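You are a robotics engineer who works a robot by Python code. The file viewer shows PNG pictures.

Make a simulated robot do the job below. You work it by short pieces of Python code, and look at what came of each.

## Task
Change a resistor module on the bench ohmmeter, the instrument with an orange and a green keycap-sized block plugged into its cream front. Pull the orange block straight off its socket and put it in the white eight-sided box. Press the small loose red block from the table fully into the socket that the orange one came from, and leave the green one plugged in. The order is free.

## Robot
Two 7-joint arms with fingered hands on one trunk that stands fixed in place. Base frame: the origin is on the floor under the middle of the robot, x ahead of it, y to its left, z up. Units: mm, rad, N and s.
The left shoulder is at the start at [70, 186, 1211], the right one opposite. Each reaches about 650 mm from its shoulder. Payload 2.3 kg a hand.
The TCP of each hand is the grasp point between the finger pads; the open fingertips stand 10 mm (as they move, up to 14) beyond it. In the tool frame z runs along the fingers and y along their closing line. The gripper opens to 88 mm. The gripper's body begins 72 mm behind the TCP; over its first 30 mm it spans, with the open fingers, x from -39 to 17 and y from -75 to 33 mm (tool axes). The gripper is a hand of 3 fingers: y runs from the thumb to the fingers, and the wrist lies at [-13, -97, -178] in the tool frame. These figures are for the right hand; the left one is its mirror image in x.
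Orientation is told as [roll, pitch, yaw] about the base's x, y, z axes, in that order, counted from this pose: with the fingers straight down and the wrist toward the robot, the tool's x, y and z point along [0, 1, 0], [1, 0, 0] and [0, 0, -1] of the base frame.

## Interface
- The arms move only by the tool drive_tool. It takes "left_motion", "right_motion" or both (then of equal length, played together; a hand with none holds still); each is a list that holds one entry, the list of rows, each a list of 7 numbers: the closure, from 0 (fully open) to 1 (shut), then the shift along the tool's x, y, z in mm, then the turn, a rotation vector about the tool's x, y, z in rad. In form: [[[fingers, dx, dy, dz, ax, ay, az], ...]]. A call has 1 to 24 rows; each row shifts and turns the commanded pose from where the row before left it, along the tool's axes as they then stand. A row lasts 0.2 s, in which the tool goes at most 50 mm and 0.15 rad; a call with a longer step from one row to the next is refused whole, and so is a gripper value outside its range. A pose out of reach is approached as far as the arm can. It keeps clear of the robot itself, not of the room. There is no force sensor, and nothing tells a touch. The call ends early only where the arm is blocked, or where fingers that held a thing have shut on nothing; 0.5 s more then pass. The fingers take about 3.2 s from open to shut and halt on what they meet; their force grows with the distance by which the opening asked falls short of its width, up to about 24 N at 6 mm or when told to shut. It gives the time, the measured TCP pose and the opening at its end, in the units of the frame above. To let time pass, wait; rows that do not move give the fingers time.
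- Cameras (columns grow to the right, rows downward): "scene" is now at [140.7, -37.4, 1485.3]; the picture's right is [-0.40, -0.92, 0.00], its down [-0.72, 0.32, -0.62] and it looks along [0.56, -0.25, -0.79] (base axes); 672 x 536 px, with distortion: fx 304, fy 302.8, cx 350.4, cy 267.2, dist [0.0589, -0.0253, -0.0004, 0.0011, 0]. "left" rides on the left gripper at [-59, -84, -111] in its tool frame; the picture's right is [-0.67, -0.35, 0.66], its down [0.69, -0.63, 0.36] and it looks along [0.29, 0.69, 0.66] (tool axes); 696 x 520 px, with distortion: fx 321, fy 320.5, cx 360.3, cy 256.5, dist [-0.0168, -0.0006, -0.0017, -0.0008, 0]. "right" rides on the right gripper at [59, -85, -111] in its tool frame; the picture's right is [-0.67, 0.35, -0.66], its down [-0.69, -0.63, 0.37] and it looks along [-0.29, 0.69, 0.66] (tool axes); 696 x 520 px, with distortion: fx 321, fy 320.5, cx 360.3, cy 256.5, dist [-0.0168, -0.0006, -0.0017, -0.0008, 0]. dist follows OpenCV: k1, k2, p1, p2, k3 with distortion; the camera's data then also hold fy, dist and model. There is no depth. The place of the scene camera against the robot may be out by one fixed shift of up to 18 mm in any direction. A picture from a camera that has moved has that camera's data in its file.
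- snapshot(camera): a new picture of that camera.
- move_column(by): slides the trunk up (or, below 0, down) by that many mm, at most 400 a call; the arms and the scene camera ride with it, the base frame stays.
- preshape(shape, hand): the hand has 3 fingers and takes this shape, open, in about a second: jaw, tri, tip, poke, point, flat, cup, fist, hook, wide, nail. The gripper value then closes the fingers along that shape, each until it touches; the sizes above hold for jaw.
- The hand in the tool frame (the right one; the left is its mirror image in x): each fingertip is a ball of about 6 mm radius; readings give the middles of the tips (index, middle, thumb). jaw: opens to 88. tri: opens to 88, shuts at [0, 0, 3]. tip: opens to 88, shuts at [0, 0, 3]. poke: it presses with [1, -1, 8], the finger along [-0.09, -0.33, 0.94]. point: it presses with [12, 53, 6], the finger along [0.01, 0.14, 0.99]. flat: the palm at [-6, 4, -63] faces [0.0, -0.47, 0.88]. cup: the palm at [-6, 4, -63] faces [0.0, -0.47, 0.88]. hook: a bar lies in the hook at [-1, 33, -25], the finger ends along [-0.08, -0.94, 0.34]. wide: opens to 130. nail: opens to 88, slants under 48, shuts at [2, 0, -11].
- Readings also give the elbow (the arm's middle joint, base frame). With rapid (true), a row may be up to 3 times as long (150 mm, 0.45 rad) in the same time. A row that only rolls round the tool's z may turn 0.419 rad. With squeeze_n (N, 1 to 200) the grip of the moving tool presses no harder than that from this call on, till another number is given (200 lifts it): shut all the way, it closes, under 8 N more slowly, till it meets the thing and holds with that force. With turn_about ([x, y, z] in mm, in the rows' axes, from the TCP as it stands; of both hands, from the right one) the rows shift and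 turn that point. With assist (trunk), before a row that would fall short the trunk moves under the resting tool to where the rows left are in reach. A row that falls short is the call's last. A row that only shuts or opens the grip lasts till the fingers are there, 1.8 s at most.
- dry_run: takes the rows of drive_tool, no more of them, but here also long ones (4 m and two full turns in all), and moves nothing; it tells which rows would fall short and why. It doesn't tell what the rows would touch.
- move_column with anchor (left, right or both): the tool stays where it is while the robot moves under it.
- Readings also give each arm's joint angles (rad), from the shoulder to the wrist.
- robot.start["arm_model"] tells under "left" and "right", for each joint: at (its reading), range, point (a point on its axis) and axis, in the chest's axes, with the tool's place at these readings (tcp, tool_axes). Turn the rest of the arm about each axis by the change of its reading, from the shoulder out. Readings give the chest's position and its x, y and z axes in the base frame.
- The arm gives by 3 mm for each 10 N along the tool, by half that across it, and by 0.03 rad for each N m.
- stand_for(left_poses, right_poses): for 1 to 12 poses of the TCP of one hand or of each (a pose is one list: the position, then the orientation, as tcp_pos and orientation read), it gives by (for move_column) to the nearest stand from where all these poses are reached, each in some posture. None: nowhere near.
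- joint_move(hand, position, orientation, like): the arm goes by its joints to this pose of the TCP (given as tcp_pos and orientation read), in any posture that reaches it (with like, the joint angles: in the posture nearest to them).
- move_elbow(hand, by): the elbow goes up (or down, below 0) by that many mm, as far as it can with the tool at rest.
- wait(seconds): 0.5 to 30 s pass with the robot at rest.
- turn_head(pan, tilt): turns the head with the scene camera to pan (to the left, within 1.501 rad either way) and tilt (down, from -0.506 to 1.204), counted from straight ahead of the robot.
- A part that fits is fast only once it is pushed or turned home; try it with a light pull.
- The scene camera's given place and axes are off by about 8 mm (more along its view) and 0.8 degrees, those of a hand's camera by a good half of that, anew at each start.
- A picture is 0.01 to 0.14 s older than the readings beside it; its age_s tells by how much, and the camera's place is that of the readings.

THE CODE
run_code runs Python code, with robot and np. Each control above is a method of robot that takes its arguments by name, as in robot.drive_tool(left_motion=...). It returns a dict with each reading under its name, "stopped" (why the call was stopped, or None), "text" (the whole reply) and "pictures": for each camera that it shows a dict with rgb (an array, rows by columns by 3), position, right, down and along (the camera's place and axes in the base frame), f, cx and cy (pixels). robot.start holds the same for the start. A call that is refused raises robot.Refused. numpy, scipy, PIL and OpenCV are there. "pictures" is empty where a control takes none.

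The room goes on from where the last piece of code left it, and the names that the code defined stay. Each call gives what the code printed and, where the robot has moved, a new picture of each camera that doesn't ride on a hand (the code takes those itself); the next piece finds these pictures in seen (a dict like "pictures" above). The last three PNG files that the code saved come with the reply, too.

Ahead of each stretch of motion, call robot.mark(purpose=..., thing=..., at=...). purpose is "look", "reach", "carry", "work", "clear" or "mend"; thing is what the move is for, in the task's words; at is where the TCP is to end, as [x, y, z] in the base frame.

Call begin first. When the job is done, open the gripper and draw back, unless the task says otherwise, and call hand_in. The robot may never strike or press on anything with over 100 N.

Request:
begin()

```text
The code runs in /workdir/runs/start0.
t: 0.0
left_tcp_pos: [408.3, 328.7, 1246.4]
left_orientation: [0.001, 0.0, 0.0]
left_width: 87.5
left_shape: jaw
left_fingertips: [[-4.7, 48.3, 2.1], [8.5, 50.0, 2.9], [0.2, -49.6, 1.1]]
left_joint angles: [2.672, -0.164, -1.059, 1.492, -2.082, 1.222, 2.021]
left_elbow: [183.2, 169.4, 1414.9]
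right_tcp_pos: [303.2, -337.5, 1263.3]
right_orientation: [0.0, 0.003, 0.001]
right_width: 87.4
right_shape: jaw
right_fingertips: [[5.0, 49.5, 1.0], [-8.9, 50.5, 2.6], [-0.1, -50.3, 1.3]]
right_joint angles: [2.695, -0.288, -1.492, 1.777, -2.028, 1.539, 1.679]
right_elbow: [166.6, -143.4, 1413.3]
trunk travel left (down, up): [-769.0, 71.0]
chest position: [3.2, 1.3, 1210.7]
chest axes: [[1.0, 0.0, -0.0037], [0.0, 1.0, 0.0], [0.0037, 0.0, 1.0]]
head pan, tilt: [-0.415, 0.902]
at 0 s; pictures: scene
```

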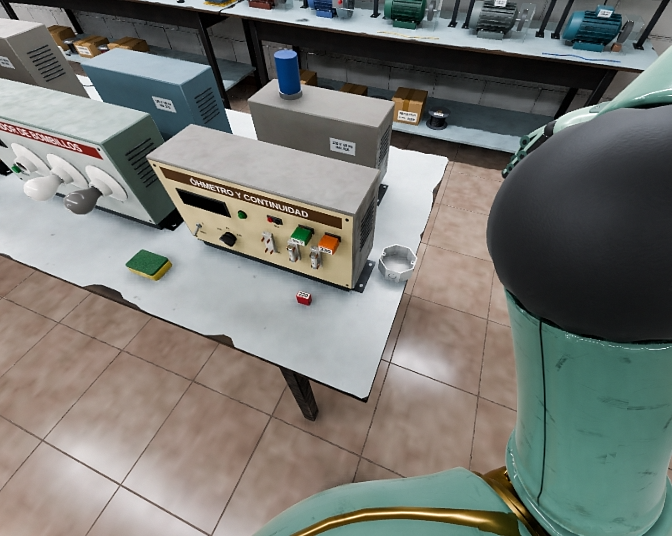

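```python
from PIL import Image
import cv2, json
print({k:v for k,v in robot.start.items() if k not in('pictures','text')})
P={}
for c in ['scene','left','right']:
    r=robot.snapshot(camera=c)
    p=r['pictures'][c]; P[c]=p
    print(c,{k:v for k,v in p.items() if k!='rgb'})
def crop(p,box,s,name):
    im=Image.fromarray(p['rgb']).crop(box); im=im.resize((im.width*s,im.height*s),Image.BICUBIC); im.save(name)
crop(P['scene'],(240,190,440,330),6,'a.png')
Image.fromarray(P['left']['rgb']).save('l.png');Image.fromarray(P['right']['rgb']).save('r.png')
```

```text
{'stopped': None, 't': 0.0, 'left_tcp_pos': [408.3, 328.7, 1246.4], 'left_orientation': [0.001, 0.0, 0.0], 'left_width': 87.5, 'left_shape': 'jaw', 'left_fingertips': [[-4.7, 48.3, 2.1], [8.5, 50.0, 2.9], [0.2, -49.6, 1.1]], 'left_joint angles': [2.672, -0.164, -1.059, 1.492, -2.082, 1.222, 2.021], 'left_elbow': [183.2, 169.4, 1414.9], 'right_tcp_pos': [303.2, -337.5, 1263.3], 'right_orientation': [0.0, 0.003, 0.001], 'right_width': 87.4, 'right_shape': 'jaw', 'right_fingertips': [[5.0, 49.5, 1.0], [-8.9, 50.5, 2.6], [-0.1, -50.3, 1.3]], 'right_joint angles': [2.695, -0.288, -1.492, 1.777, -2.028, 1.539, 1.679], 'right_elbow': [166.6, -143.4, 1413.3], 'trunk travel left (down, up)': [-769.0, 71.0], 'chest position': [3.2, 1.3, 1210.7], 'chest axes': [[1.0, 0.0, -0.0037], [0.0, 1.0, 0.0], [0.0037, 0.0, 1.0]], 'head pan, tilt': [-0.415, 0.902], 'arm_model': {'left': {'at': [2.67175, -0.16476, -1.05994, 1.49295, -2.08148, 1.22103, 2.02179], 'range': [[-1.15192, 2.96706], [-0.40143, 2.56563], [-2.56563, 2.56563], [0.03491, 2.51327], [-2.86234, 2.86234], [-2.00713, 2.00713], [-3.00197, 3.00197]], 'point': [[65.5, 132.2, 0.0], [65.5, 185.9, 0.0], [96.0, 174.7, 60.4], [178.5, 168.2, 199.5], [223.9, 220.0, 218.3], [300.6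, 341.4, 215.0], [334.0, 341.4, 171.3]], 'axis': [[0.0, -1.0, 0.0], [-0.8933, 0.0, 0.4494], [-0.4434, 0.164, -0.8812], [-0.7432, 0.4823, 0.4637], [-0.534, -0.8451, 0.0232], [-0.7149, 0.4368, -0.546], [-0.607, -0.0001, 0.7947]], 'slides': [False, False, False, False, False, False, False], 'tcp': [398.6, 328.8, 37.8], 'tool_axes': [[0.0007, 1.0, 0.0007], [1.0, -0.0007, 0.0065], [0.0065, 0.0007, -1.0]]}, 'right': {'at': [2.69496, -0.28746, -1.49226, 1.77657, -2.02877, 1.53955, 1.67813], 'range': [[-1.15192, 2.96706], [-0.40143, 2.56563], [-2.56563, 2.56563], [0.03491, 2.51327], [-2.86234, 2.86234], [-2.00713, 2.00713], [-3.00197, 3.00197]], 'point': [[65.5, -132.2, 0.0], [65.5, -186.0, 0.0], [93.7, -166.5, 59.4], [164.0, -143.1, 203.3], [181.2, -208.4, 226.6], [196.1, -351.1, 232.3], [229.5, -351.1, 188.6]], 'axis': [[0.0, -1.0, 0.0], [0.9035, 0.0, -0.4287], [0.4111, 0.2835, 0.8664], [0.8911, 0.0753, -0.4474], [0.104, -0.9938, 0.0399], [0.7902, 0.1069, 0.6035], [0.6069, 0.0001, -0.7947]], 'slides': [False, False, False, False, False, False, False], 'tcp': [294.2, -338.4, 55.1], 'tool_axes': [[0.0001, 1.0, 0.0003], [1.0, -0.0001, 0.0064], [0.0064, 0.0003, -1.0]]}}}
scene {'position': array([ 140.7,  -37.4, 1485.3]), 'right': array([-0.4027, -0.9153,  0.0015]), 'down': array([-0.7204,  0.316 , -0.6174]), 'along': array([ 0.5646, -0.2497, -0.7867]), 'f': 304.0, 'cx': 350.4, 'cy': 267.2, 'fy': 302.8, 'dist': array([ 0.0589, -0.0253, -0.0004,  0.0011,  0.    ]), 'model': 'radial', 'age_s': 0.025}
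left {'position': array([ 324.4,  270.3, 1356.8]), 'right': array([-0.3508, -0.6686, -0.6557]), 'down': array([-0.6284,  0.6872, -0.3645]), 'along': array([ 0.6943,  0.2842, -0.6612]), 'f': 321.0, 'cx': 360.3, 'cy': 256.5, 'fy': 320.5, 'dist': array([-0.0168, -0.0006, -0.0017, -0.0008,  0.    ]), 'model': 'radial', 'age_s': 0.037}
right {'position': array([ 218.6, -280.7, 1375.4]), 'right': array([ 0.3495, -0.6713,  0.6536]), 'down': array([-0.6306, -0.6845, -0.3658]), 'along': array([ 0.6929, -0.2843, -0.6625]), 'f': 321.0, 'cx': 360.3, 'cy': 256.5, 'fy': 320.5, 'dist': array([-0.0168, -0.0006, -0.0017, -0.0008,  0.    ]), 'model': 'radial', 'age_s': 0.041}
at 0 s; pictures: a.png, l.png, r.png
```

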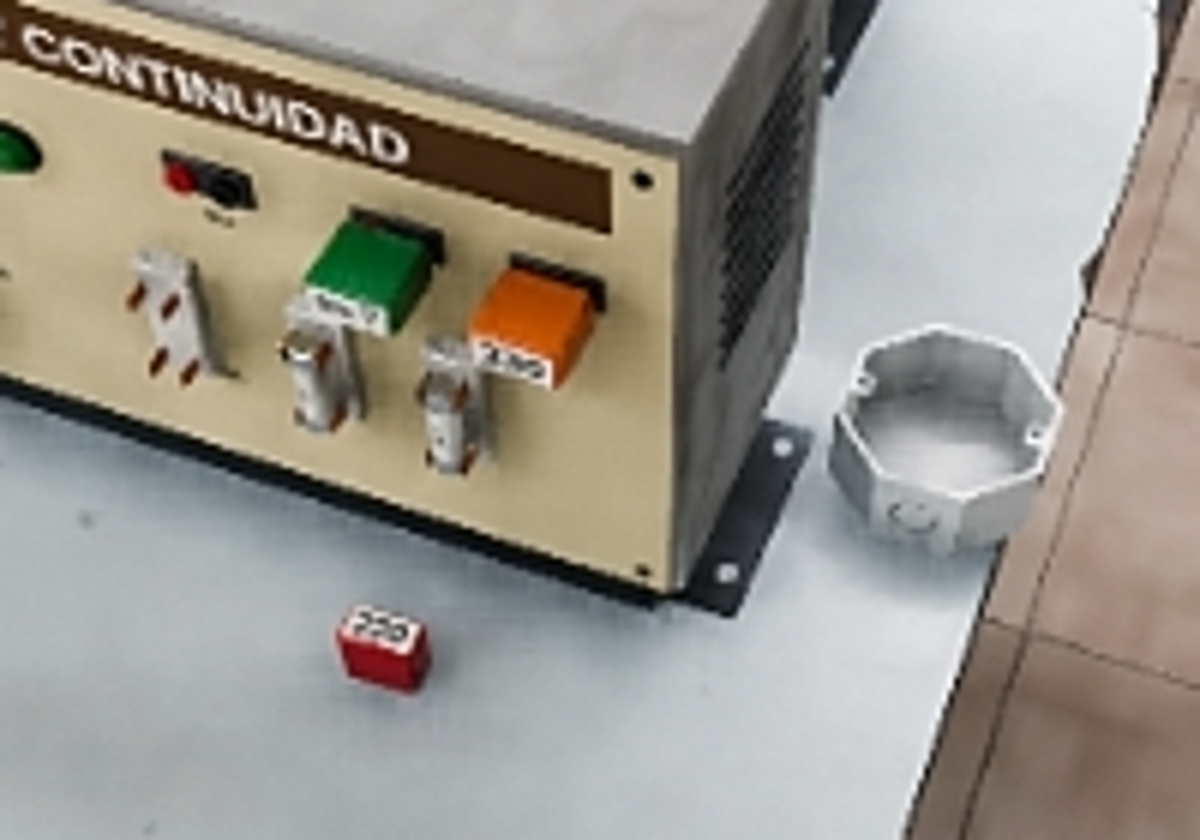

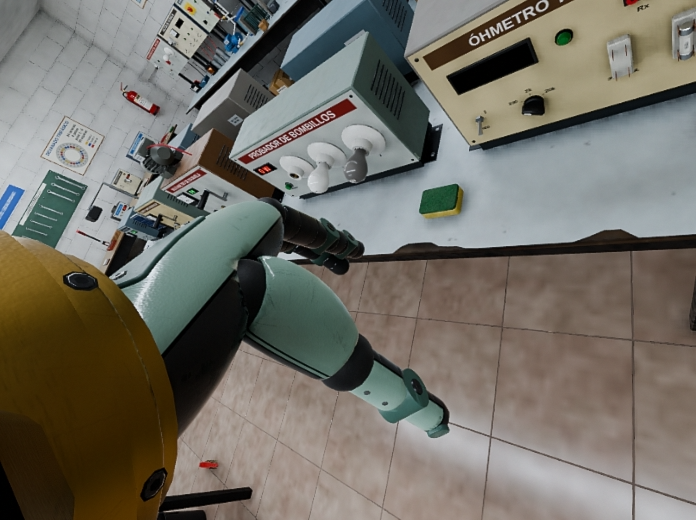

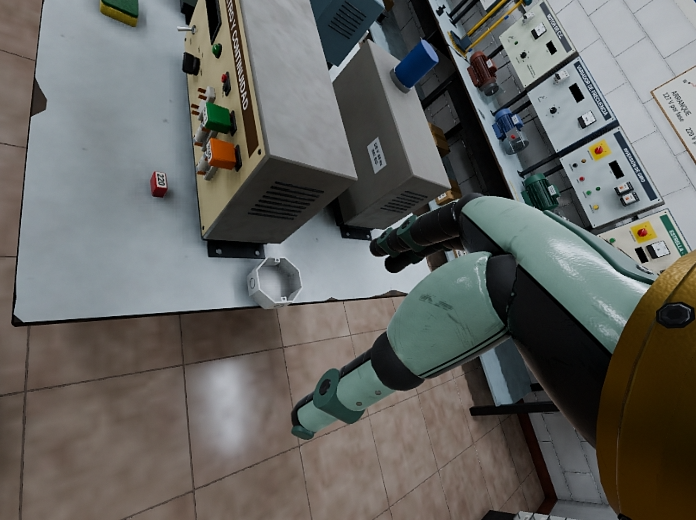

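```python
def crop(p,box,s,name,grid=10):
    im=Image.fromarray(p['rgb']).crop(box); im=im.resize((im.width*s,im.height*s),Image.BICUBIC)
    a=np.array(im).copy()
    if grid:
        for x in range((box[0]//grid+1)*grid,box[2],grid):
            X=int((x-box[0]+0.5)*s); cv2.line(a,(X,0),(X,8),(255,255,0),1); cv2.putText(a,str(x),(X-12,20),0,0.38,(255,0,255),1)
            for y in range((box[1]//grid+1)*grid,box[3],grid):
                Y=int((y-box[1]+0.5)*s); cv2.circle(a,(X,Y),1,(0,255,255),-1)
        for y in range((box[1]//grid+1)*grid,box[3],grid):
            Y=int((y-box[1]+0.5)*s); cv2.line(a,(0,Y),(8,Y),(255,255,0),1); cv2.putText(a,str(y),(10,Y+4),0,0.38,(255,0,255),1)
    Image.fromarray(a).save(name)
crop(P['scene'],(280,215,360,315),11,'a.png')
crop(P['right'],(140,95,250,205),10,'b.png')
crop(P['right'],(190,215,310,325),9,'c.png')
```

```text
at 0 s; pictures: a.png, b.png, c.png
```

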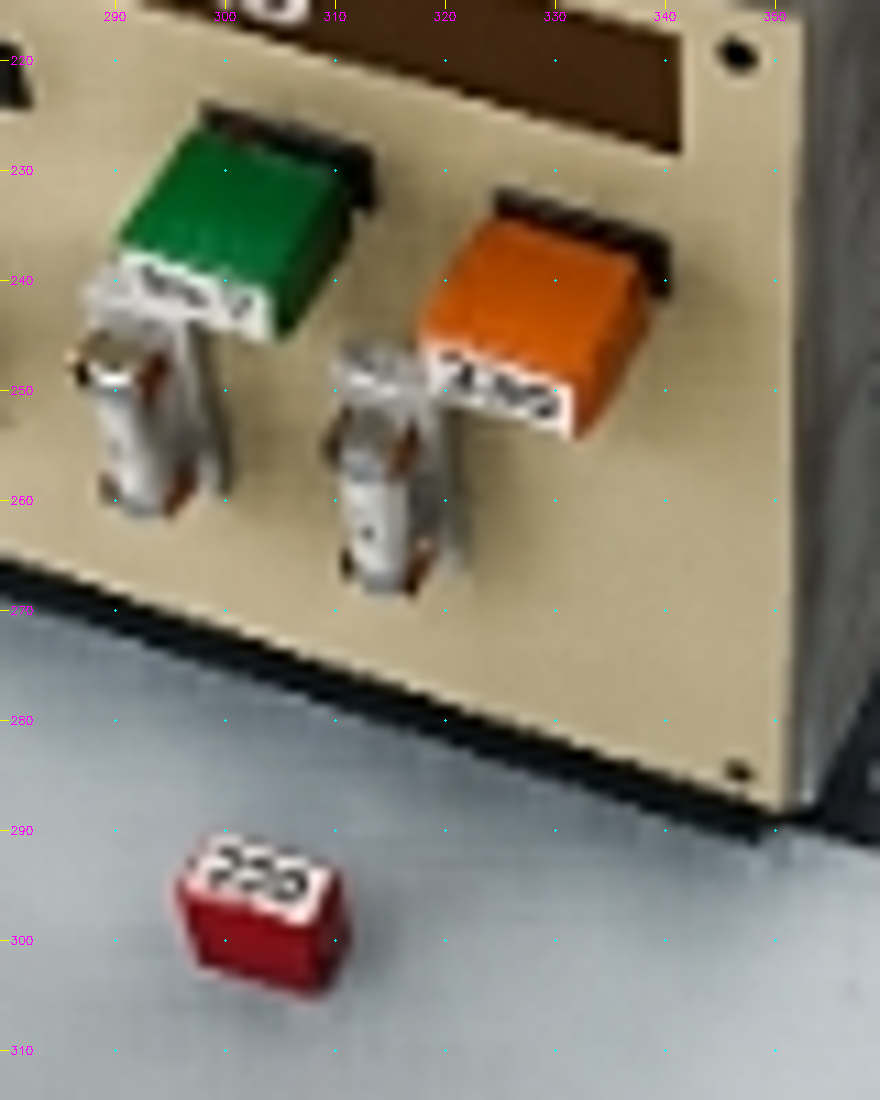

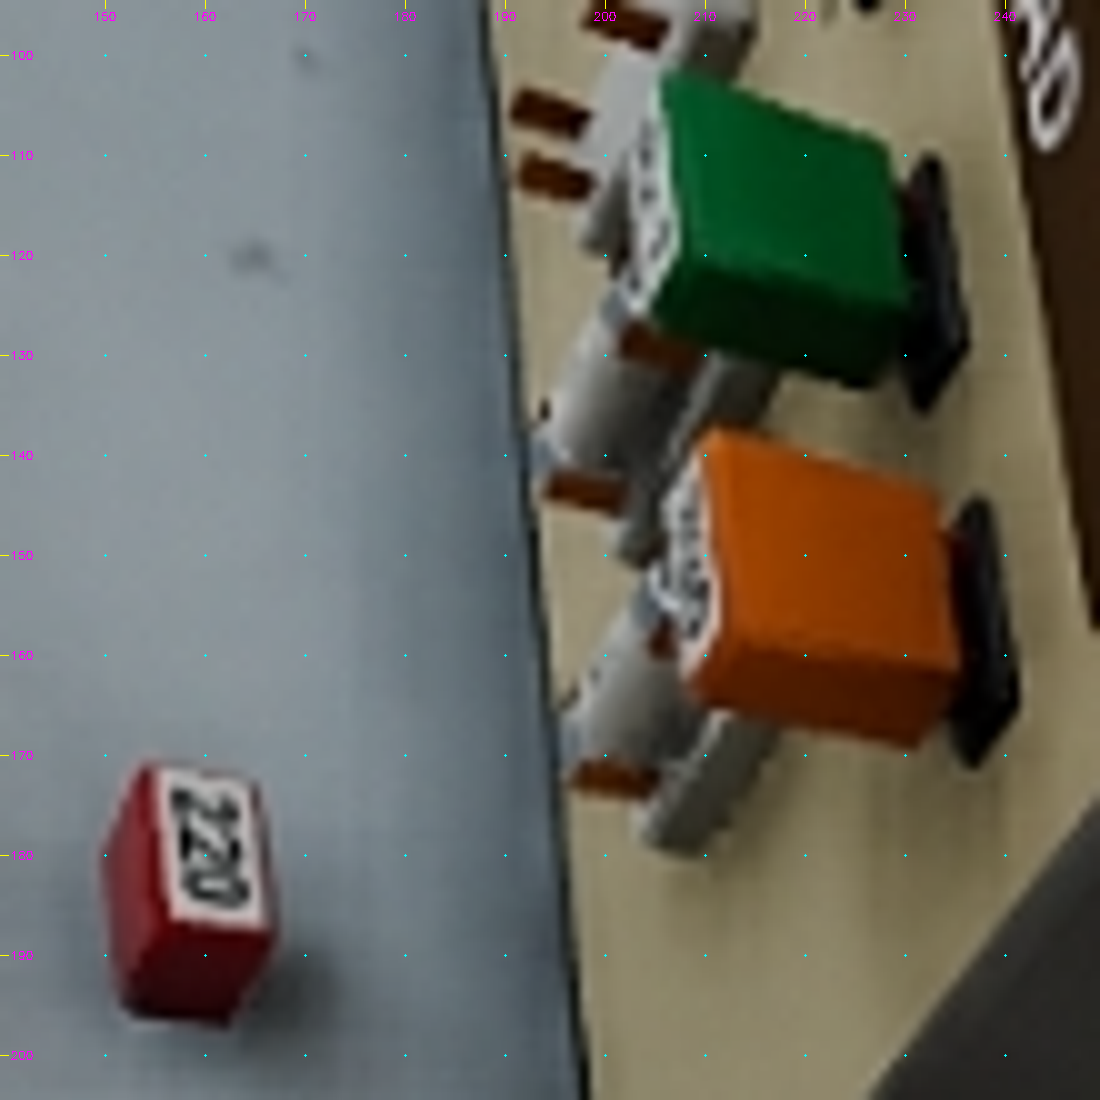

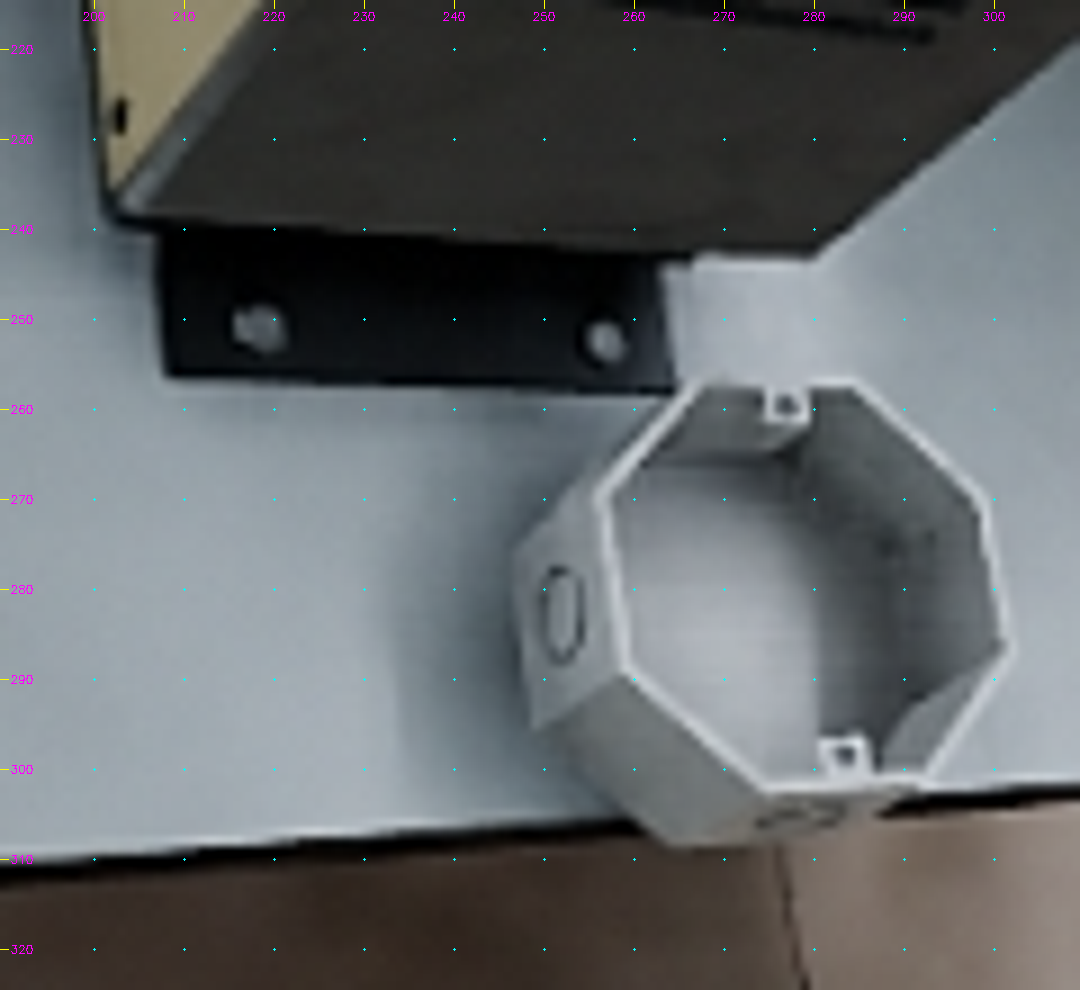

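```python
crop(P['scene'],(330,150,440,310),7,'a.png')
crop(P['right'],(160,0,370,200),6,'b.png')
crop(P['scene'],(135,120,305,290),7,'c.png')
```

```text
at 0 s; pictures: a.png, b.png, c.png
```

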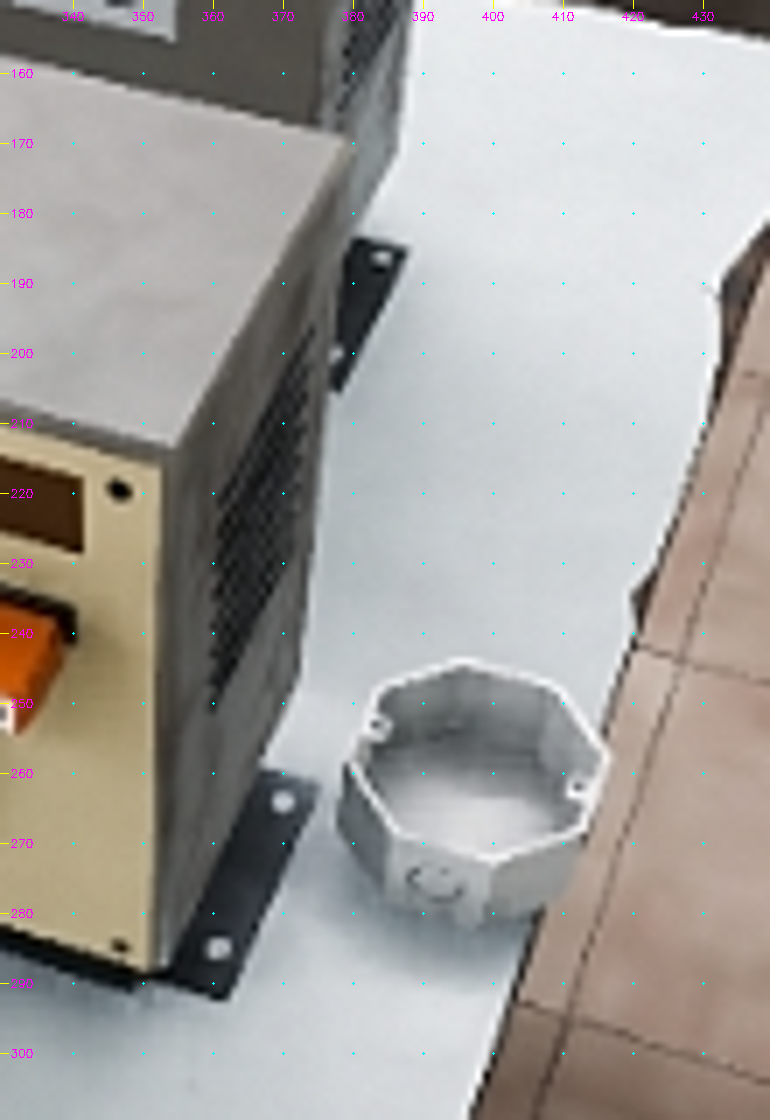

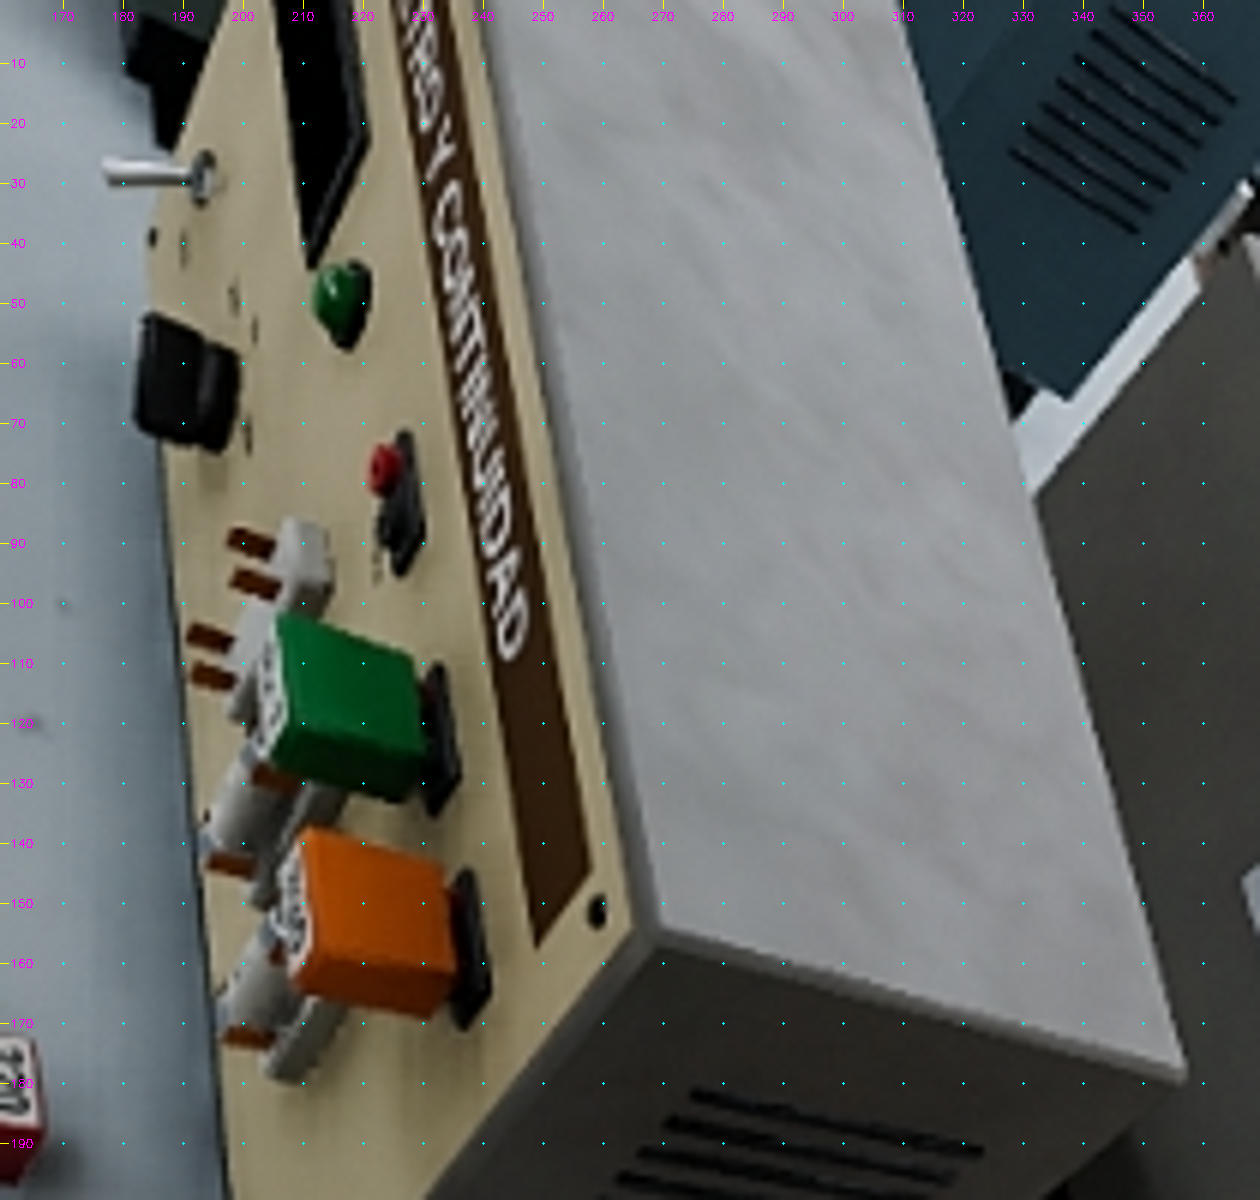

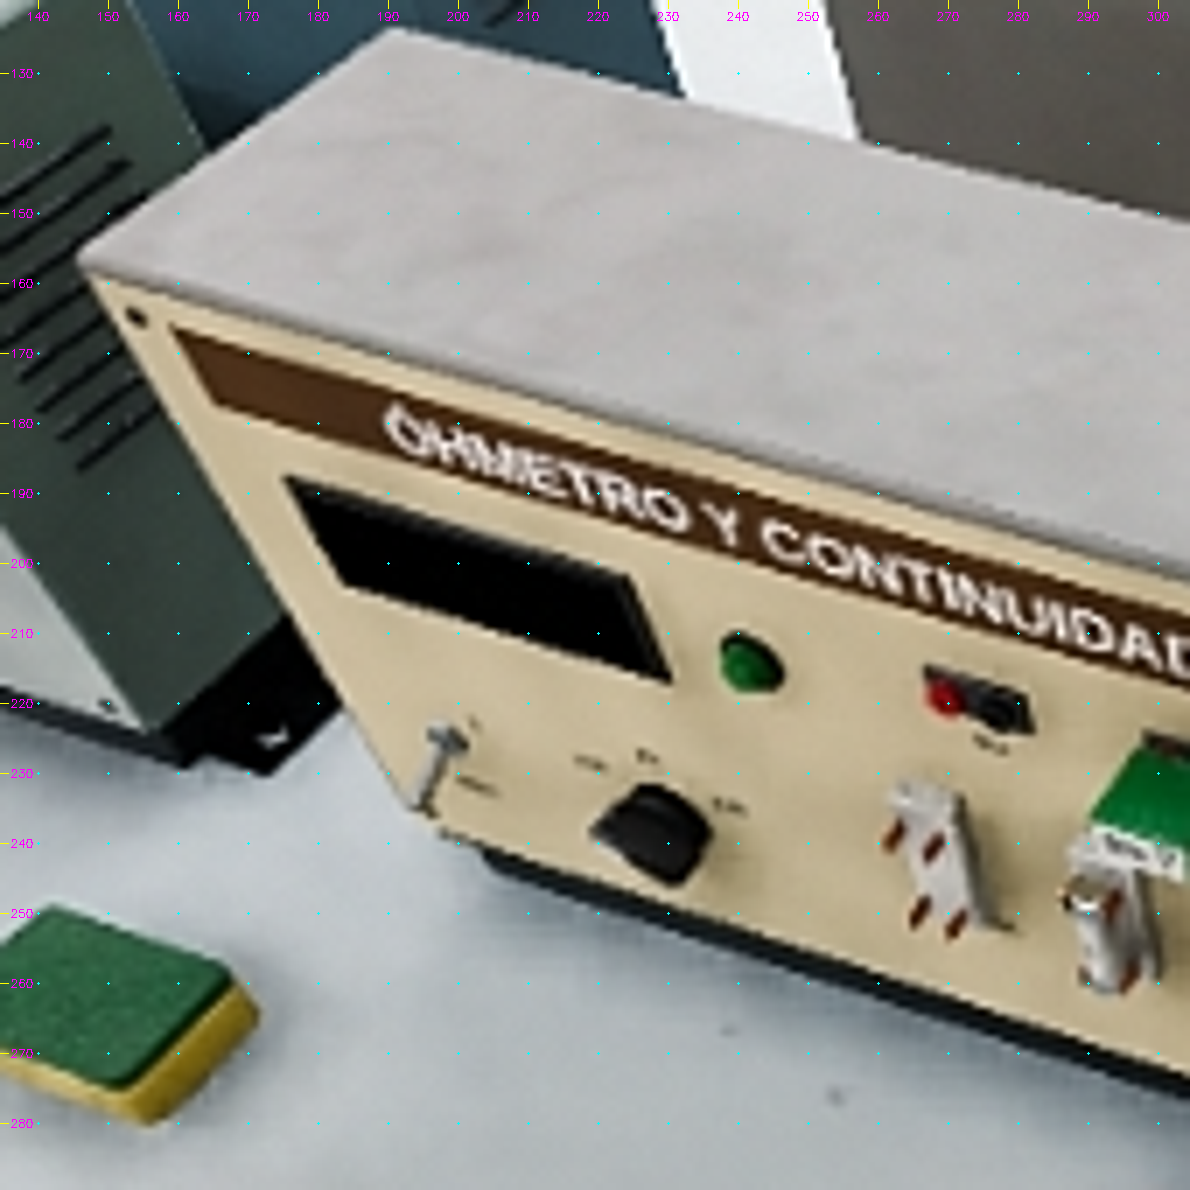

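```python
crop(P['left'],(396,0,696,170),4,'a.png',20)
crop(P['right'],(0,290,60,340),10,'b.png')
crop(P['scene'],(340,370,390,420),10,'c.png')
```

```text
at 0 s; pictures: a.png, b.png, c.png
```

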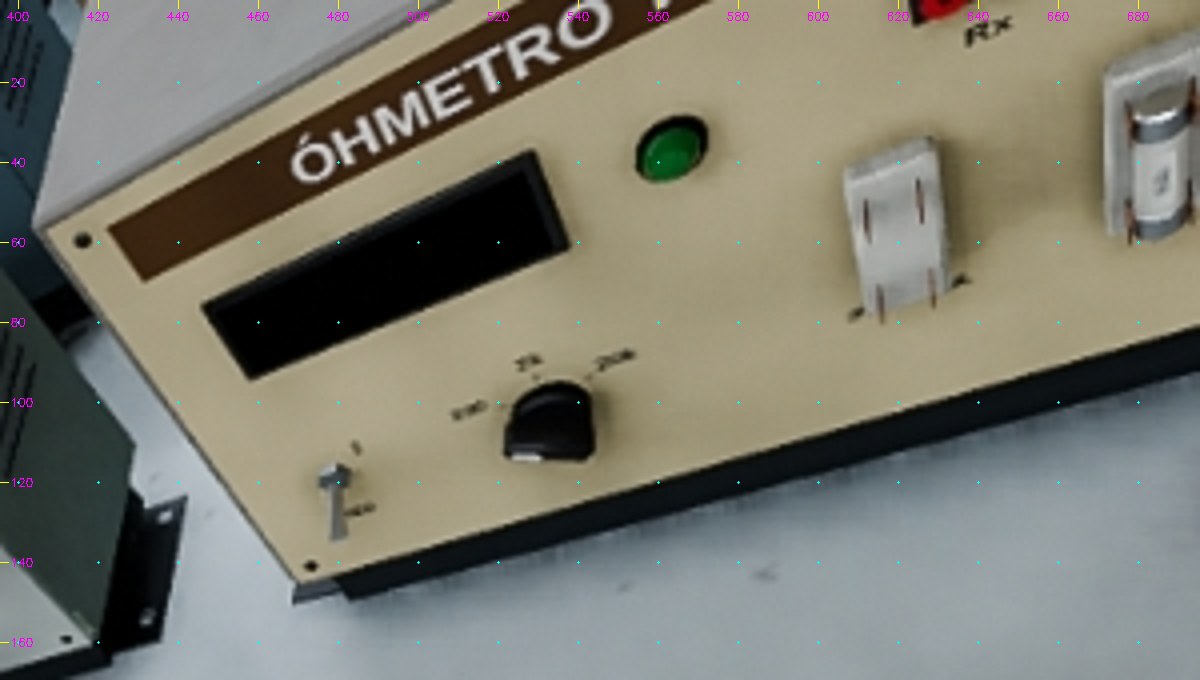

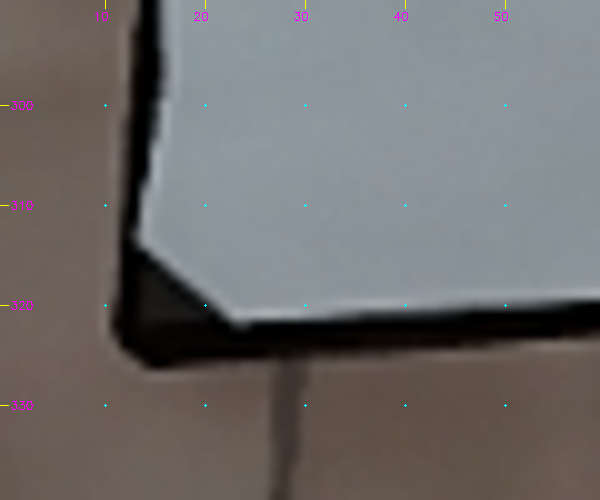

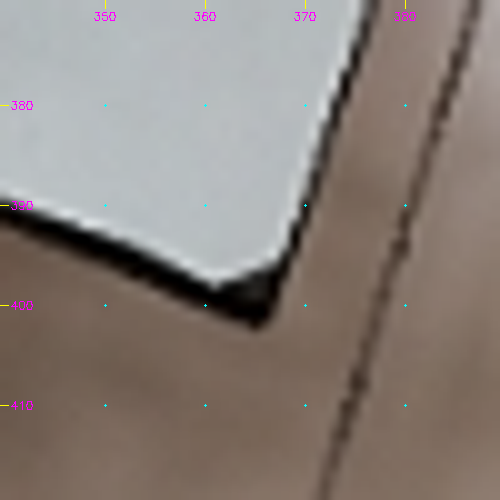

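```python
from scipy.spatial.transform import Rotation as Rot
from scipy.optimize import least_squares
np.set_printoptions(precision=2,suppress=True,linewidth=150)
def camR(p):
    M=np.array([p['right'],p['down'],p['along']]).T
    U,_,Vt=np.linalg.svd(M); return U@Vt
def Kof(p): return np.array([[p['f'],0,p['cx']],[0,p['fy'],p['cy']],[0,0,1]])
CAL={'scene':np.zeros(6),'left':np.zeros(6),'right':np.zeros(6)}
V={'s0':('scene',P['scene']),'l0':('left',P['left']),'r0':('right',P['right'])}
VD={}
def pose(v,cal=None,vd=None):
    c,p=V[v]; e=(cal or CAL)[c]+((VD if vd is None else vd).get(v,np.zeros(6)))
    R=camR(p); return np.array(p['position'])+R@e[:3], R@Rot.from_rotvec(e[3:]).as_matrix()
def proj(v,X,cal=None,vd=None):
    t,R=pose(v,cal,vd); p=V[v][1]
    q=(np.atleast_2d(X)-t)@R; x=q[:,0]/q[:,2]; y=q[:,1]/q[:,2]; k1,k2,p1,p2,k3=p['dist']; r2=x*x+y*y
    g=1+k1*r2+k2*r2*r2+k3*r2**3
    xd=x*g+2*p1*x*y+p2*(r2+2*x*x); yd=y*g+p1*(r2+2*y*y)+2*p2*x*y
    return np.stack([p['f']*xd+p['cx'],p['fy']*yd+p['cy']],1).squeeze()
def ray(v,uv):
    t,R=pose(v); p=V[v][1]
    n=cv2.undistortPointsIter(np.array([[uv]],float),Kof(p),np.array(p['dist']),None,None,(3,50,1e-9))[0,0] if hasattr(cv2,'undistortPointsIter') else cv2.undistortPoints(np.array([[uv]],float),Kof(p),np.array(p['dist']))[0,0]
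    d=R@np.array([n[0],n[1],1]); return t,d/np.linalg.norm(d)
def tri(o):
    A=np.zeros((3,3));b=np.zeros(3)
    for v,uv in o.items():
        t,d=ray(v,uv); M=np.eye(3)-np.outer(d,d); A+=M;b+=M@t
    return np.linalg.solve(A,b)
def onplane(v,uv,p0,n):
    t,d=ray(v,uv); return t+d*((np.array(p0)-t)@n)/(d@np.array(n))
OB={
'scrTR':{'s0':(346.6,219.4),'r0':(259.1,151.5)},
'scrBR':{'s0':(346.7,284.6),'r0':(202.9,227.4)},
'scrTL':{'s0':(154,164.8),'l0':(416.2,59.6)},
'scrBL':{'l0':(473.3,141),'r0':(184.9,39)},
'bolt1':{'s0':(360.7,284.9),'r0':(218.4,250.9)},
'bolt2':{'s0':(369.9,263.9),'r0':(256.7,252.4)},
'ear1':{'s0':(383.4,253.2),'r0':(276.9,259.5)},
'ear2':{'s0':(412.3,261.9),'r0':(283.5,298.3)},
'banBR':{'s0':(341.4,228.7),'r0':(249,157.7)},
'banTR':{'s0':(341.4,217.7),'r0':(258.2,144.3)},
'banTL':{'s0':(158.7,165.7),'l0':(422.2,56.7)},
'banBL':{'s0':(165.4,177.3),'l0':(431.6,70)},
'stain':{'s0':(254,276.2),'r0':(164.8,120.2),'l0':(587,143)},
'stain2':{'s0':(238.8,266.7),'r0':(170,100.4),'l0':(551.5,146.2)},
'topBR':{'s0':(379.5,169.5),'r0':(357,178.8)},
'redlab':{'s0':(303,294.3),'r0':(160.5,179.4)},
'orlab':{'s0':(325.2,249.9),'r0':(208.8,152.5)},
'orTR':{'s0':(332,249.3),'r0':(212,159)},
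'orTL':{'s0':(317.5,244.7),'r0':(210,137.3)},
'orbTR':{'s0':(338,238.5),'r0':(235.5,161.5)},
'orbTL':{'s0':(324.3,234.2),'r0':(233,143.5)},
'orBR':{'s0':(332.2,254.5),'r0':(208.5,164.8)},
'grTR':{'s0':(304.2,240.7),'r0':(207.8,120.5)},
'grTL':{'s0':(290.2,236.5),'r0':(206,101.5)},
'jack':{'s0':(269.5,219.2),'r0':(223,77.6)},
'tab':{'s0':(366,400.3),'r0':(11.5,322.8)},
'dispBR':{'s0':(230.5,217.2),'l0':(538,61.3),'r0':(211,44)},
}
PTS={}
def BA(show=True,vsig=(0.3,0.002)):
    global CAL,VD
    names=[n for n in OB if len(OB[n])>1]; cams=['scene','left','right']; vs=list(V)
    x0=np.concatenate([CAL[c] for c in cams]+[VD.get(v,np.zeros(6)) for v in vs]+[tri(OB[n]) for n in names])
    sig={'scene':[9,9,11]+[.009]*3,'left':[3,3,4]+[.005]*3,'right':[3,3,4]+[.005]*3}
    nv=18+6*len(vs)
    def un(x): return {c:x[6*i:6*i+6] for i,c in enumerate(cams)},{v:x[18+6*i:24+6*i] for i,v in enumerate(vs)},dict(zip(names,x[nv:].reshape(-1,3)))
    byv={v:[n for n in names if v in OB[n]] for v in vs}
    def f(x):
        cal,vd,X=un(x); r=[cal[c]/sig[c] for c in cams]+[vd[v]/np.repeat(vsig,3) for v in vs]
        for v in vs:
            if byv[v]: r.append(((proj(v,np.array([X[n] for n in byv[v]]),cal,vd)-np.array([OB[n][v] for n in byv[v]]))/0.5).ravel())
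        r.append(np.array(CONS(X)))
        return np.concatenate(r)
    s=least_squares(f,x0,x_scale='jac',loss='soft_l1',f_scale=2); CAL,VD,X=un(s.x); PTS.update(X)
    C=np.linalg.pinv(s.jac.T@s.jac); sd=np.sqrt(np.diag(C))
    if show:
        for i,c in enumerate(cams): print(c,CAL[c][:3],np.degrees(CAL[c][3:]),'sd',sd[6*i:6*i+3],np.degrees(sd[6*i+3:6*i+6]))
        for i,n in enumerate(names): print(n,X[n],'sd',sd[nv+3*i:nv+3+3*i],{v:np.round(np.linalg.norm(proj(v,X[n])-uv),1).item() for v,uv in OB[n].items()})
def CONS(X):
    z=lambda a,b:(X[a][2]-X[b][2])/0.3
    return [z('scrTR','scrTL'),z('scrBR','scrBL'),z('bolt1','bolt2'),z('ear1','ear2'),z('banBR','banBL'),z('banTR','banTL'),z('stain','stain2'),z('stain','tab')/6]+list((X['scrTR']-X['scrBR'])[:2]/.5)+list((X['scrTL']-X['scrBL'])[:2]/.5)
for n in OB: print(n,tri(OB[n]))
BA()
```

```text
scrTR [ 561.12 -215.51 1055.67]
scrBR [ 564.84 -216.57  815.76]
scrTL [ 904.13  125.59 1053.78]
scrBL [900.55 125.53 808.31]
bolt1 [ 575.02 -264.25  772.48]
bolt2 [ 633.12 -321.34  772.89]
ear1 [ 626.99 -359.34  811.54]
ear2 [ 565.66 -419.24  812.29]
banBR [ 571.62 -207.75 1022.9 ]
banTR [ 569.41 -207.52 1056.13]
banTL [ 898.01  116.43 1052.32]
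banBL [ 896.41  116.3  1021.59]
stain [730.53   5.93 760.73]
stain2 [782.84  39.46 760.43]
topBR [ 662.71 -339.9  1074.27]
redlab [ 594.53 -102.08  796.02]
orlab [ 557.44 -163.55  988.01]
orTR [ 546.16 -175.35  996.1 ]
orTL [ 568.73 -150.76  999.65]
orbTR [ 566.51 -197.15 1002.42]
orbTL [ 590.17 -174.48 1001.89]
orBR [ 546.75 -175.02  979.65]
grTR [ 591.94 -128.6   997.86]
grTL [ 615.68 -104.37  998.85]
jack [693.24 -77.36 991.96]
tab [ 294.68 -147.43  760.09]
dispBR [781.69   6.95 949.49]
scene [-2.03  0.04  3.99] [-0.74  0.25 -0.38] sd [3.91 3.34 3.5 ] [0.26 0.28 0.24]
left [-1.29 -0.72 -2.01] [ 0.07 -0.03 -0.06] sd [2.85 2.79 3.42] [0.26 0.23 0.23]
right [-1.07  0.95  1.5 ] [ 0.09 -0.17  0.21] sd [2.73 2.83 3.21] [0.22 0.21 0.22]
scrTR [ 559.27 -213.98 1050.68] sd [4.94 3.14 5.  ] {'s0': 0.1, 'r0': 0.2}
scrBR [ 559.33 -214.12  813.42] sd [4.95 3.19 7.69] {'s0': 0.1, 'r0': 0.2}
scrTL [ 897.34  125.66 1050.7 ] sd [8.85 3.65 5.  ] {'s0': 0.3, 'l0': 0.1}
scrBL [897.36 125.59 813.41] sd [8.85 3.69 7.69] {'l0': 0.1, 'r0': 0.2}
bolt1 [ 569.61 -261.83  769.38] sd [5.7  3.74 9.05] {'s0': 0.2, 'r0': 0.1}
bolt2 [ 627.49 -318.62  769.38] sd [6.38 4.35 9.05] {'s0': 0.2, 'r0': 0.1}
ear1 [ 621.79 -356.57  807.85] sd [6.61 4.7  9.02] {'s0': 0.1, 'r0': 0.1}
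ear2 [ 561.62 -416.74  807.85] sd [5.87 5.27 9.02] {'s0': 0.1, 'r0': 0.1}
banBR [ 568.63 -206.03 1018.81] sd [5.1  3.11 5.4 ] {'s0': 0.2, 'r0': 0.1}
banTR [ 567.87 -205.79 1050.6 ] sd [5.05 3.09 5.05] {'s0': 0.2, 'r0': 0.1}
banTL [ 888.78  116.99 1050.58] sd [8.8  3.6  5.05] {'s0': 0.2, 'l0': 0.2}
banBL [ 889.18  116.63 1018.81] sd [8.85 3.62 5.4 ] {'s0': 0.1, 'l0': 0.1}
stain [725.61   6.46 760.53] sd [6.73 3.2  7.88] {'s0': 0.1, 'r0': 0.1, 'l0': 0.1}
stain2 [777.33  40.05 760.52] sd [7.32 3.34 7.89] {'s0': 0.2, 'r0': 0.1, 'l0': 0.1}
topBR [ 660.58 -338.03 1068.42] sd [6.69 4.3  5.43] {'s0': 0.0, 'r0': 0.0}
redlab [ 588.28 -100.43  794.42] sd [5.86 3.05 8.55] {'s0': 0.0, 'r0': 0.0}
orlab [ 553.96 -161.83  984.02] sd [5.17 2.94 6.01] {'s0': 0.3, 'r0': 0.2}
orTR [ 542.93 -173.61  991.78] sd [5.06 2.96 5.94] {'s0': 0.5, 'r0': 0.3}
orTL [ 565.23 -149.14  995.97] sd [5.27 2.91 5.86] {'s0': 0.1, 'r0': 0.1}
orbTR [ 563.47 -195.42  998.54] sd [5.29 3.08 5.91] {'s0': 0.4, 'r0': 0.3}
orbTL [ 586.72 -172.77  997.95] sd [5.52 3.02 5.88] {'s0': 0.2, 'r0': 0.1}
orBR [ 543.4  -173.3   975.89] sd [5.07 2.97 6.11] {'s0': 0.1, 'r0': 0.1}
grTR [ 588.03 -127.02  994.1 ] sd [5.51 2.9  5.88] {'s0': 0.2, 'r0': 0.1}
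grTL [ 611.35 -102.97  995.57] sd [5.75 2.91 5.86] {'s0': 0.2, 'r0': 0.1}
jack [687.9  -76.04 988.34] sd [6.63 3.03 6.02] {'s0': 0.2, 'r0': 0.1}
tab [ 290.21 -145.89  760.2 ] sd [3.34 2.91 8.01] {'s0': 0.1, 'r0': 0.1}
dispBR [776.93   7.44 948.77] sd [6.92 3.15 5.78] {'s0': 0.3, 'l0': 0.1, 'r0': 0.3}
at 0 s; pictures: none, as the robot has not moved
```

```python
up=np.array([0,0,1.])
L=PTS['scrTL']-PTS['scrTR'];L[2]=0;L/=np.linalg.norm(L)   # leftwards along the panel
N=np.array([L[1],-L[0],0])  # into the panel
print(L,N,np.degrees(np.arctan2(N[1],N[0])))
def pf(X): d=np.array(X)-PTS['scrTR']; return np.array([d@L,d@N,X[2]])
for n in PTS: print(n,pf(PTS[n]))
for uv in [(154,170.7),(165,171.7),(167.3,187.3),(155.5,187.3)]: print('redtop',pf(onplane('r0',uv,PTS['redlab'],up)))
for uv in [(149.5,180.5),(151.5,196),(162.5,197)]: print('redbot',pf(onplane('r0',uv,PTS['stain'],up)))
print('fuse top',pf(tri({'s0':(313,254),'r0':(205,155)})),'clip',pf(tri({'s0':(317,268),'r0':(197,172)})))
AM=robot.start['arm_model']['right']
ax=np.array(AM['axis']);ax/=np.linalg.norm(ax,axis=1)[:,None];pt=np.array(AM['point']);q0=np.array(AM['at']);rng=np.array(AM['range'])
CH=np.array(robot.start['chest position']);CA=np.array(robot.start['chest axes']).T
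def fk(q,dz=0):
    R=np.eye(3);t=np.zeros(3);js=[]
    for i in range(7):
        js.append(R@pt[i]+t)
        Ri=Rot.from_rotvec(ax[i]*(q[i]-q0[i])).as_matrix()
        t=t+R@(pt[i]-Ri@pt[i]);R=R@Ri
    W=lambda p:CA@p+CH+[0,0,dz]
    return W(R@np.array(AM['tcp'])+t),CA@R@np.array(AM['tool_axes']).T,[W(j) for j in js]
print(fk(np.array(robot.start['right_joint angles'])))
R0=np.array([[0,1,0],[1,0,0],[0,0,-1.]]).T
def Rof(o): return Rot.from_euler('xyz',o).as_matrix()@R0
def oof(R): return Rot.from_matrix(R@R0.T).as_euler('xyz')
def Ryz(y,z):
    z=np.array(z,float);z/=np.linalg.norm(z);y=np.array(y,float);y=y-z*(y@z);y/=np.linalg.norm(y);return np.array([np.cross(y,z),y,z]).T
def ik(p,R,dz,qs,w=0.5):
    def f(q):
        a,b,_=fk(q,dz); return np.r_[a-p,200*Rot.from_matrix(b@R.T).as_rotvec(),w*(q-qs)]
    s=least_squares(f,np.clip(qs,rng[:,0]+1e-3,rng[:,1]-1e-3),bounds=(rng[:,0],rng[:,1])); return s.x,np.linalg.norm(s.fun[:6])
ph=np.radians(20)
RA=Ryz(up,N*np.cos(ph)+L*np.sin(ph)); pA=PTS['orlab']+12*N+[0,0,3]
RC=Ryz(N,-up*np.cos(ph)+L*np.sin(ph)); pC=PTS['redlab']-12*up
pB=(PTS['ear1']+PTS['ear2'])/2; pB[2]=790; RB=Rof([0,-0.35,-0.3])
rs=np.random.RandomState(0)
for dz in(-150,-220):
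  for nm,p,R in[('A',pA,RA),('Apre',pA-70*N,RA),('B',pB,RB),('C',pC,RC)]:
    print(dz,nm,p,oof(R),'wrist',p+R@[-13,-97,-178],np.linalg.norm(p+R@[-13,-97,-178]-[69,-185,1211+dz]))
    for k in range(8):
        q,e=ik(p,R,dz,rs.uniform(rng[:,0],rng[:,1])*0.6)
        if e<1: print('    ',q,'elbow',fk(q,dz)[2][3])
print(robot.stand_for(right_poses=[list(p)+list(oof(R)) for p,R in[(pA,RA),(pA-70*N,RA),(pB,RB),(pC,RC)]])['text'])
```

```text
[0.71 0.71 0.  ] [ 0.71 -0.71  0.  ] -44.86711217947865
scrTR [   0.      0.   1050.68]
scrBR [ -0.05   0.14 813.42]
scrTL [ 479.21    0.   1050.7 ]
scrBL [479.19   0.06 813.41]
bolt1 [-26.62  41.08 769.38]
bolt2 [-26.04 122.17 769.38]
ear1 [-56.96 144.9  807.85]
ear2 [-142.05  144.71  807.85]
banBR [  12.24    1.03 1018.81]
banTR [  11.87    0.31 1050.6 ]
banTL [ 467.03    0.05 1050.58]
banBL [ 467.06    0.59 1018.81]
stain [273.59 -37.62 760.53]
stain2 [333.88 -24.66 760.52]
topBR [ -16.45  159.32 1068.42]
redlab [100.95 -59.55 794.42]
orlab [ 33.22 -40.55 984.02]
orTR [ 17.09 -40.06 991.78]
orTL [ 50.17 -41.52 995.97]
orbTR [ 16.12 -10.11 998.54]
orbTL [ 48.57  -9.62 997.95]
orBR [ 17.64 -39.95 975.89]
grTR [ 81.93 -40.96 994.1 ]
grTL [115.42 -41.4  995.57]
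jack [188.51  -6.15 988.34]
tab [-141.55 -238.73  760.2 ]
dispBR [310.48  -1.94 948.77]
redtop [117.35 -69.39 794.42]
redtop [119.7  -51.37 794.42]
redtop [ 86.17 -49.14 794.42]
redtop [ 82.17 -68.31 794.42]
redbot [116.9  -70.42 760.53]
redbot [ 83.33 -68.29 760.53]
redbot [ 84.52 -49.99 760.53]
fuse top [ 75.28 -22.81 928.15] clip [ 68.95 -24.45 883.1 ]
(array([ 297.79, -337.01, 1264.77]), array([[ 0.,  1.,  0.],
       [ 1., -0.,  0.],
       [ 0.,  0., -1.]]), [array([  68.7 , -130.9 , 1210.46]), array([  68.7 , -184.7 , 1210.46]), array([  97.11, -165.16, 1269.74]), array([ 167.94, -141.68, 1413.37]), array([ 185.24, -206.97, 1436.61]), array([ 200.2 , -349.67, 1442.25]), array([ 233.48, -349.69, 1398.45])])
solution.py:74: UserWarning: Gimbal lock detected. Setting third angle to zero since it is not possible to uniquely determine all angles.
-150 A [ 562.47 -170.3   987.02] [-0.43 -1.57  0.  ] wrist [ 395.5  -107.24  890.02] 376.67932253232823
     [ 1.49  0.28  0.86  1.31 -0.45  1.9  -0.9 ] elbow [ 291.69 -230.57 1028.03]
     [ 1.72 -0.38 -0.17  1.31  0.78  1.77 -0.13] elbow [ 283.56 -103.38 1070.44]
     [ 0.88  0.38  1.93  1.31  1.83 -1.41  1.84] elbow [ 243.32 -250.5   926.08]
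     [ 1.73 -0.17  0.12  1.31  0.44  1.9  -0.33] elbow [ 294.64 -143.91 1073.23]
-150 Apre [ 512.86 -120.92  987.02] [-0.43 -1.57  0.  ] wrist [345.89 -57.86 890.02] 349.3848454964629
     [ 1.3   0.3   1.17  1.53 -0.8   2.01 -1.28] elbow [ 283.03 -232.78  992.39]
     [ 1.3   0.3   1.17  1.53 -0.8   2.01 -1.28] elbow [ 283.03 -232.78  992.39]
     [ 0.95  0.36  1.67  1.53 -1.21  1.7  -1.49] elbow [ 251.16 -242.71  933.1 ]
-150 B [ 591.7  -386.66  790.  ] [ 0.   -0.35 -0.3 ] wrist [ 442.5  -354.11  923.95] 432.304492131855
     [ 1.53  0.53  0.35  0.63 -0.21  0.05 -0.19] elbow [ 269.41 -292.86 1030.56]
     [ 1.5   0.58  0.54  0.63  0.62  0.07 -1.2 ] elbow [ 265.23 -299.34 1027.13]
     [ 1.52  0.55  0.42  0.63  0.13  0.05 -0.6 ] elbow [ 267.92 -295.29 1029.47]
     [ 1.49  0.59  0.6   0.63  0.75  0.08 -1.38] elbow [ 264.06 -300.99 1025.95]
     [ 1.52  0.55  0.43  0.63  0.2   0.05 -0.68] elbow [ 267.63 -295.74 1029.23]
     [ 1.54  0.5   0.27  0.63 -0.56  0.06  0.23] elbow [ 271.2  -289.77 1031.59]
     [ 1.5   0.57  0.53  0.63  0.59  0.06 -1.16] elbow [ 265.47 -299.01 1027.36]
-150 C [ 588.28 -100.43  782.42] [ 0.35  0.   -0.78] wrist [467.97 -83.8  945.24] 427.5705368128084
     [ 1.65 -0.23  0.06  0.72 -1.   -0.49  1.93] elbow [ 292.07 -130.44 1054.24]
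     [ 1.29  0.11  1.58  0.72 -2.45 -1.02  1.81] elbow [ 289.53 -186.4   996.36]
     [ 1.37  0.1   1.34  0.72  0.88  0.96 -1.25] elbow [ 292.98 -184.88 1009.68]
     [ 1.61 -0.4  -0.43  0.72 -0.2  -0.39  1.57] elbow [ 283.75 -104.16 1048.46]
     [ 1.24  0.1   1.71  0.72  0.59  1.05 -1.37] elbow [ 287.34 -185.9   989.23]
     [ 1.54  0.01  0.8   0.72  1.33  0.78 -1.13] elbow [ 296.92 -169.93 1036.47]
-220 A [ 562.47 -170.3   987.02] [-0.43 -1.57  0.  ] wrist [ 395.5  -107.24  890.02] 350.4988927550362
     [ 1.83  0.24  0.67  1.52 -0.16  1.91 -0.84] elbow [ 291.15 -225.98 1031.61]
     [ 2.   -0.12  0.2   1.52  0.42  1.86 -0.39] elbow [ 283.78 -151.93 1064.93]
     [ 0.69  0.21  2.51  1.52  1.62 -0.96  1.52] elbow [ 227.13 -220.09  827.59]
-220 Apre [ 512.86 -120.92  987.02] [-0.43 -1.57  0.  ] wrist [345.89 -57.86 890.02] 320.9858751747183
     [ 1.2   0.41  1.6   1.73 -1.    1.76 -1.63] elbow [ 273.05 -255.82  912.61]
-220 B [ 591.7  -386.66  790.  ] [ 0.   -0.35 -0.3 ] wrist [ 442.5  -354.11  923.95] 415.451308454183
     [ 1.61  0.82  1.09  0.91 -2.08 -0.38  0.96] elbow [ 240.33 -337.69  986.36]
     [ 1.33 -0.01 -1.7   0.91 -0.57  0.76  2.22] elbow [ 292.01 -204.88  939.46]
     [ 1.87  0.53  0.14  0.91  0.28  0.04 -0.61] elbow [ 266.   -296.96 1027.16]
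     [ 1.46  0.85  1.44  0.91 -2.17 -0.48  0.82] elbow [ 235.29 -341.63  968.08]
     [ 1.87  0.52  0.12  0.91  0.15  0.04 -0.47] elbow [ 266.45 -296.08 1027.44]
     [ 1.82  0.66  0.47  0.91 -1.99 -0.17  1.36] elbow [ 254.93 -317.13 1016.16]
     [ 1.87  0.51  0.09  0.91 -0.2   0.04 -0.08] elbow [ 267.64 -293.71 1028.11]
-220 C [ 588.28 -100.43  782.42] [ 0.35  0.   -0.78] wrist [467.97 -83.8  945.24] 414.13723632114545
     [ 1.57  0.18  1.32  0.92  1.01  1.1  -1.27] elbow [ 297.72 -204.28  983.77]
     [ 1.9  -0.4  -0.28  0.92 -0.2  -0.42  1.47] elbow [ 277.71 -101.13 1037.47]
     [ 1.9  -0.4  -0.28  0.92 -0.2  -0.42  1.47] elbow [ 277.71 -101.14 1037.45]
     [ 1.9  -0.38 -0.22  0.92 -0.32 -0.43  1.54] elbow [ 279.01 -105.53 1039.21]
by: -300.0
at 0 s; pictures: scene
```

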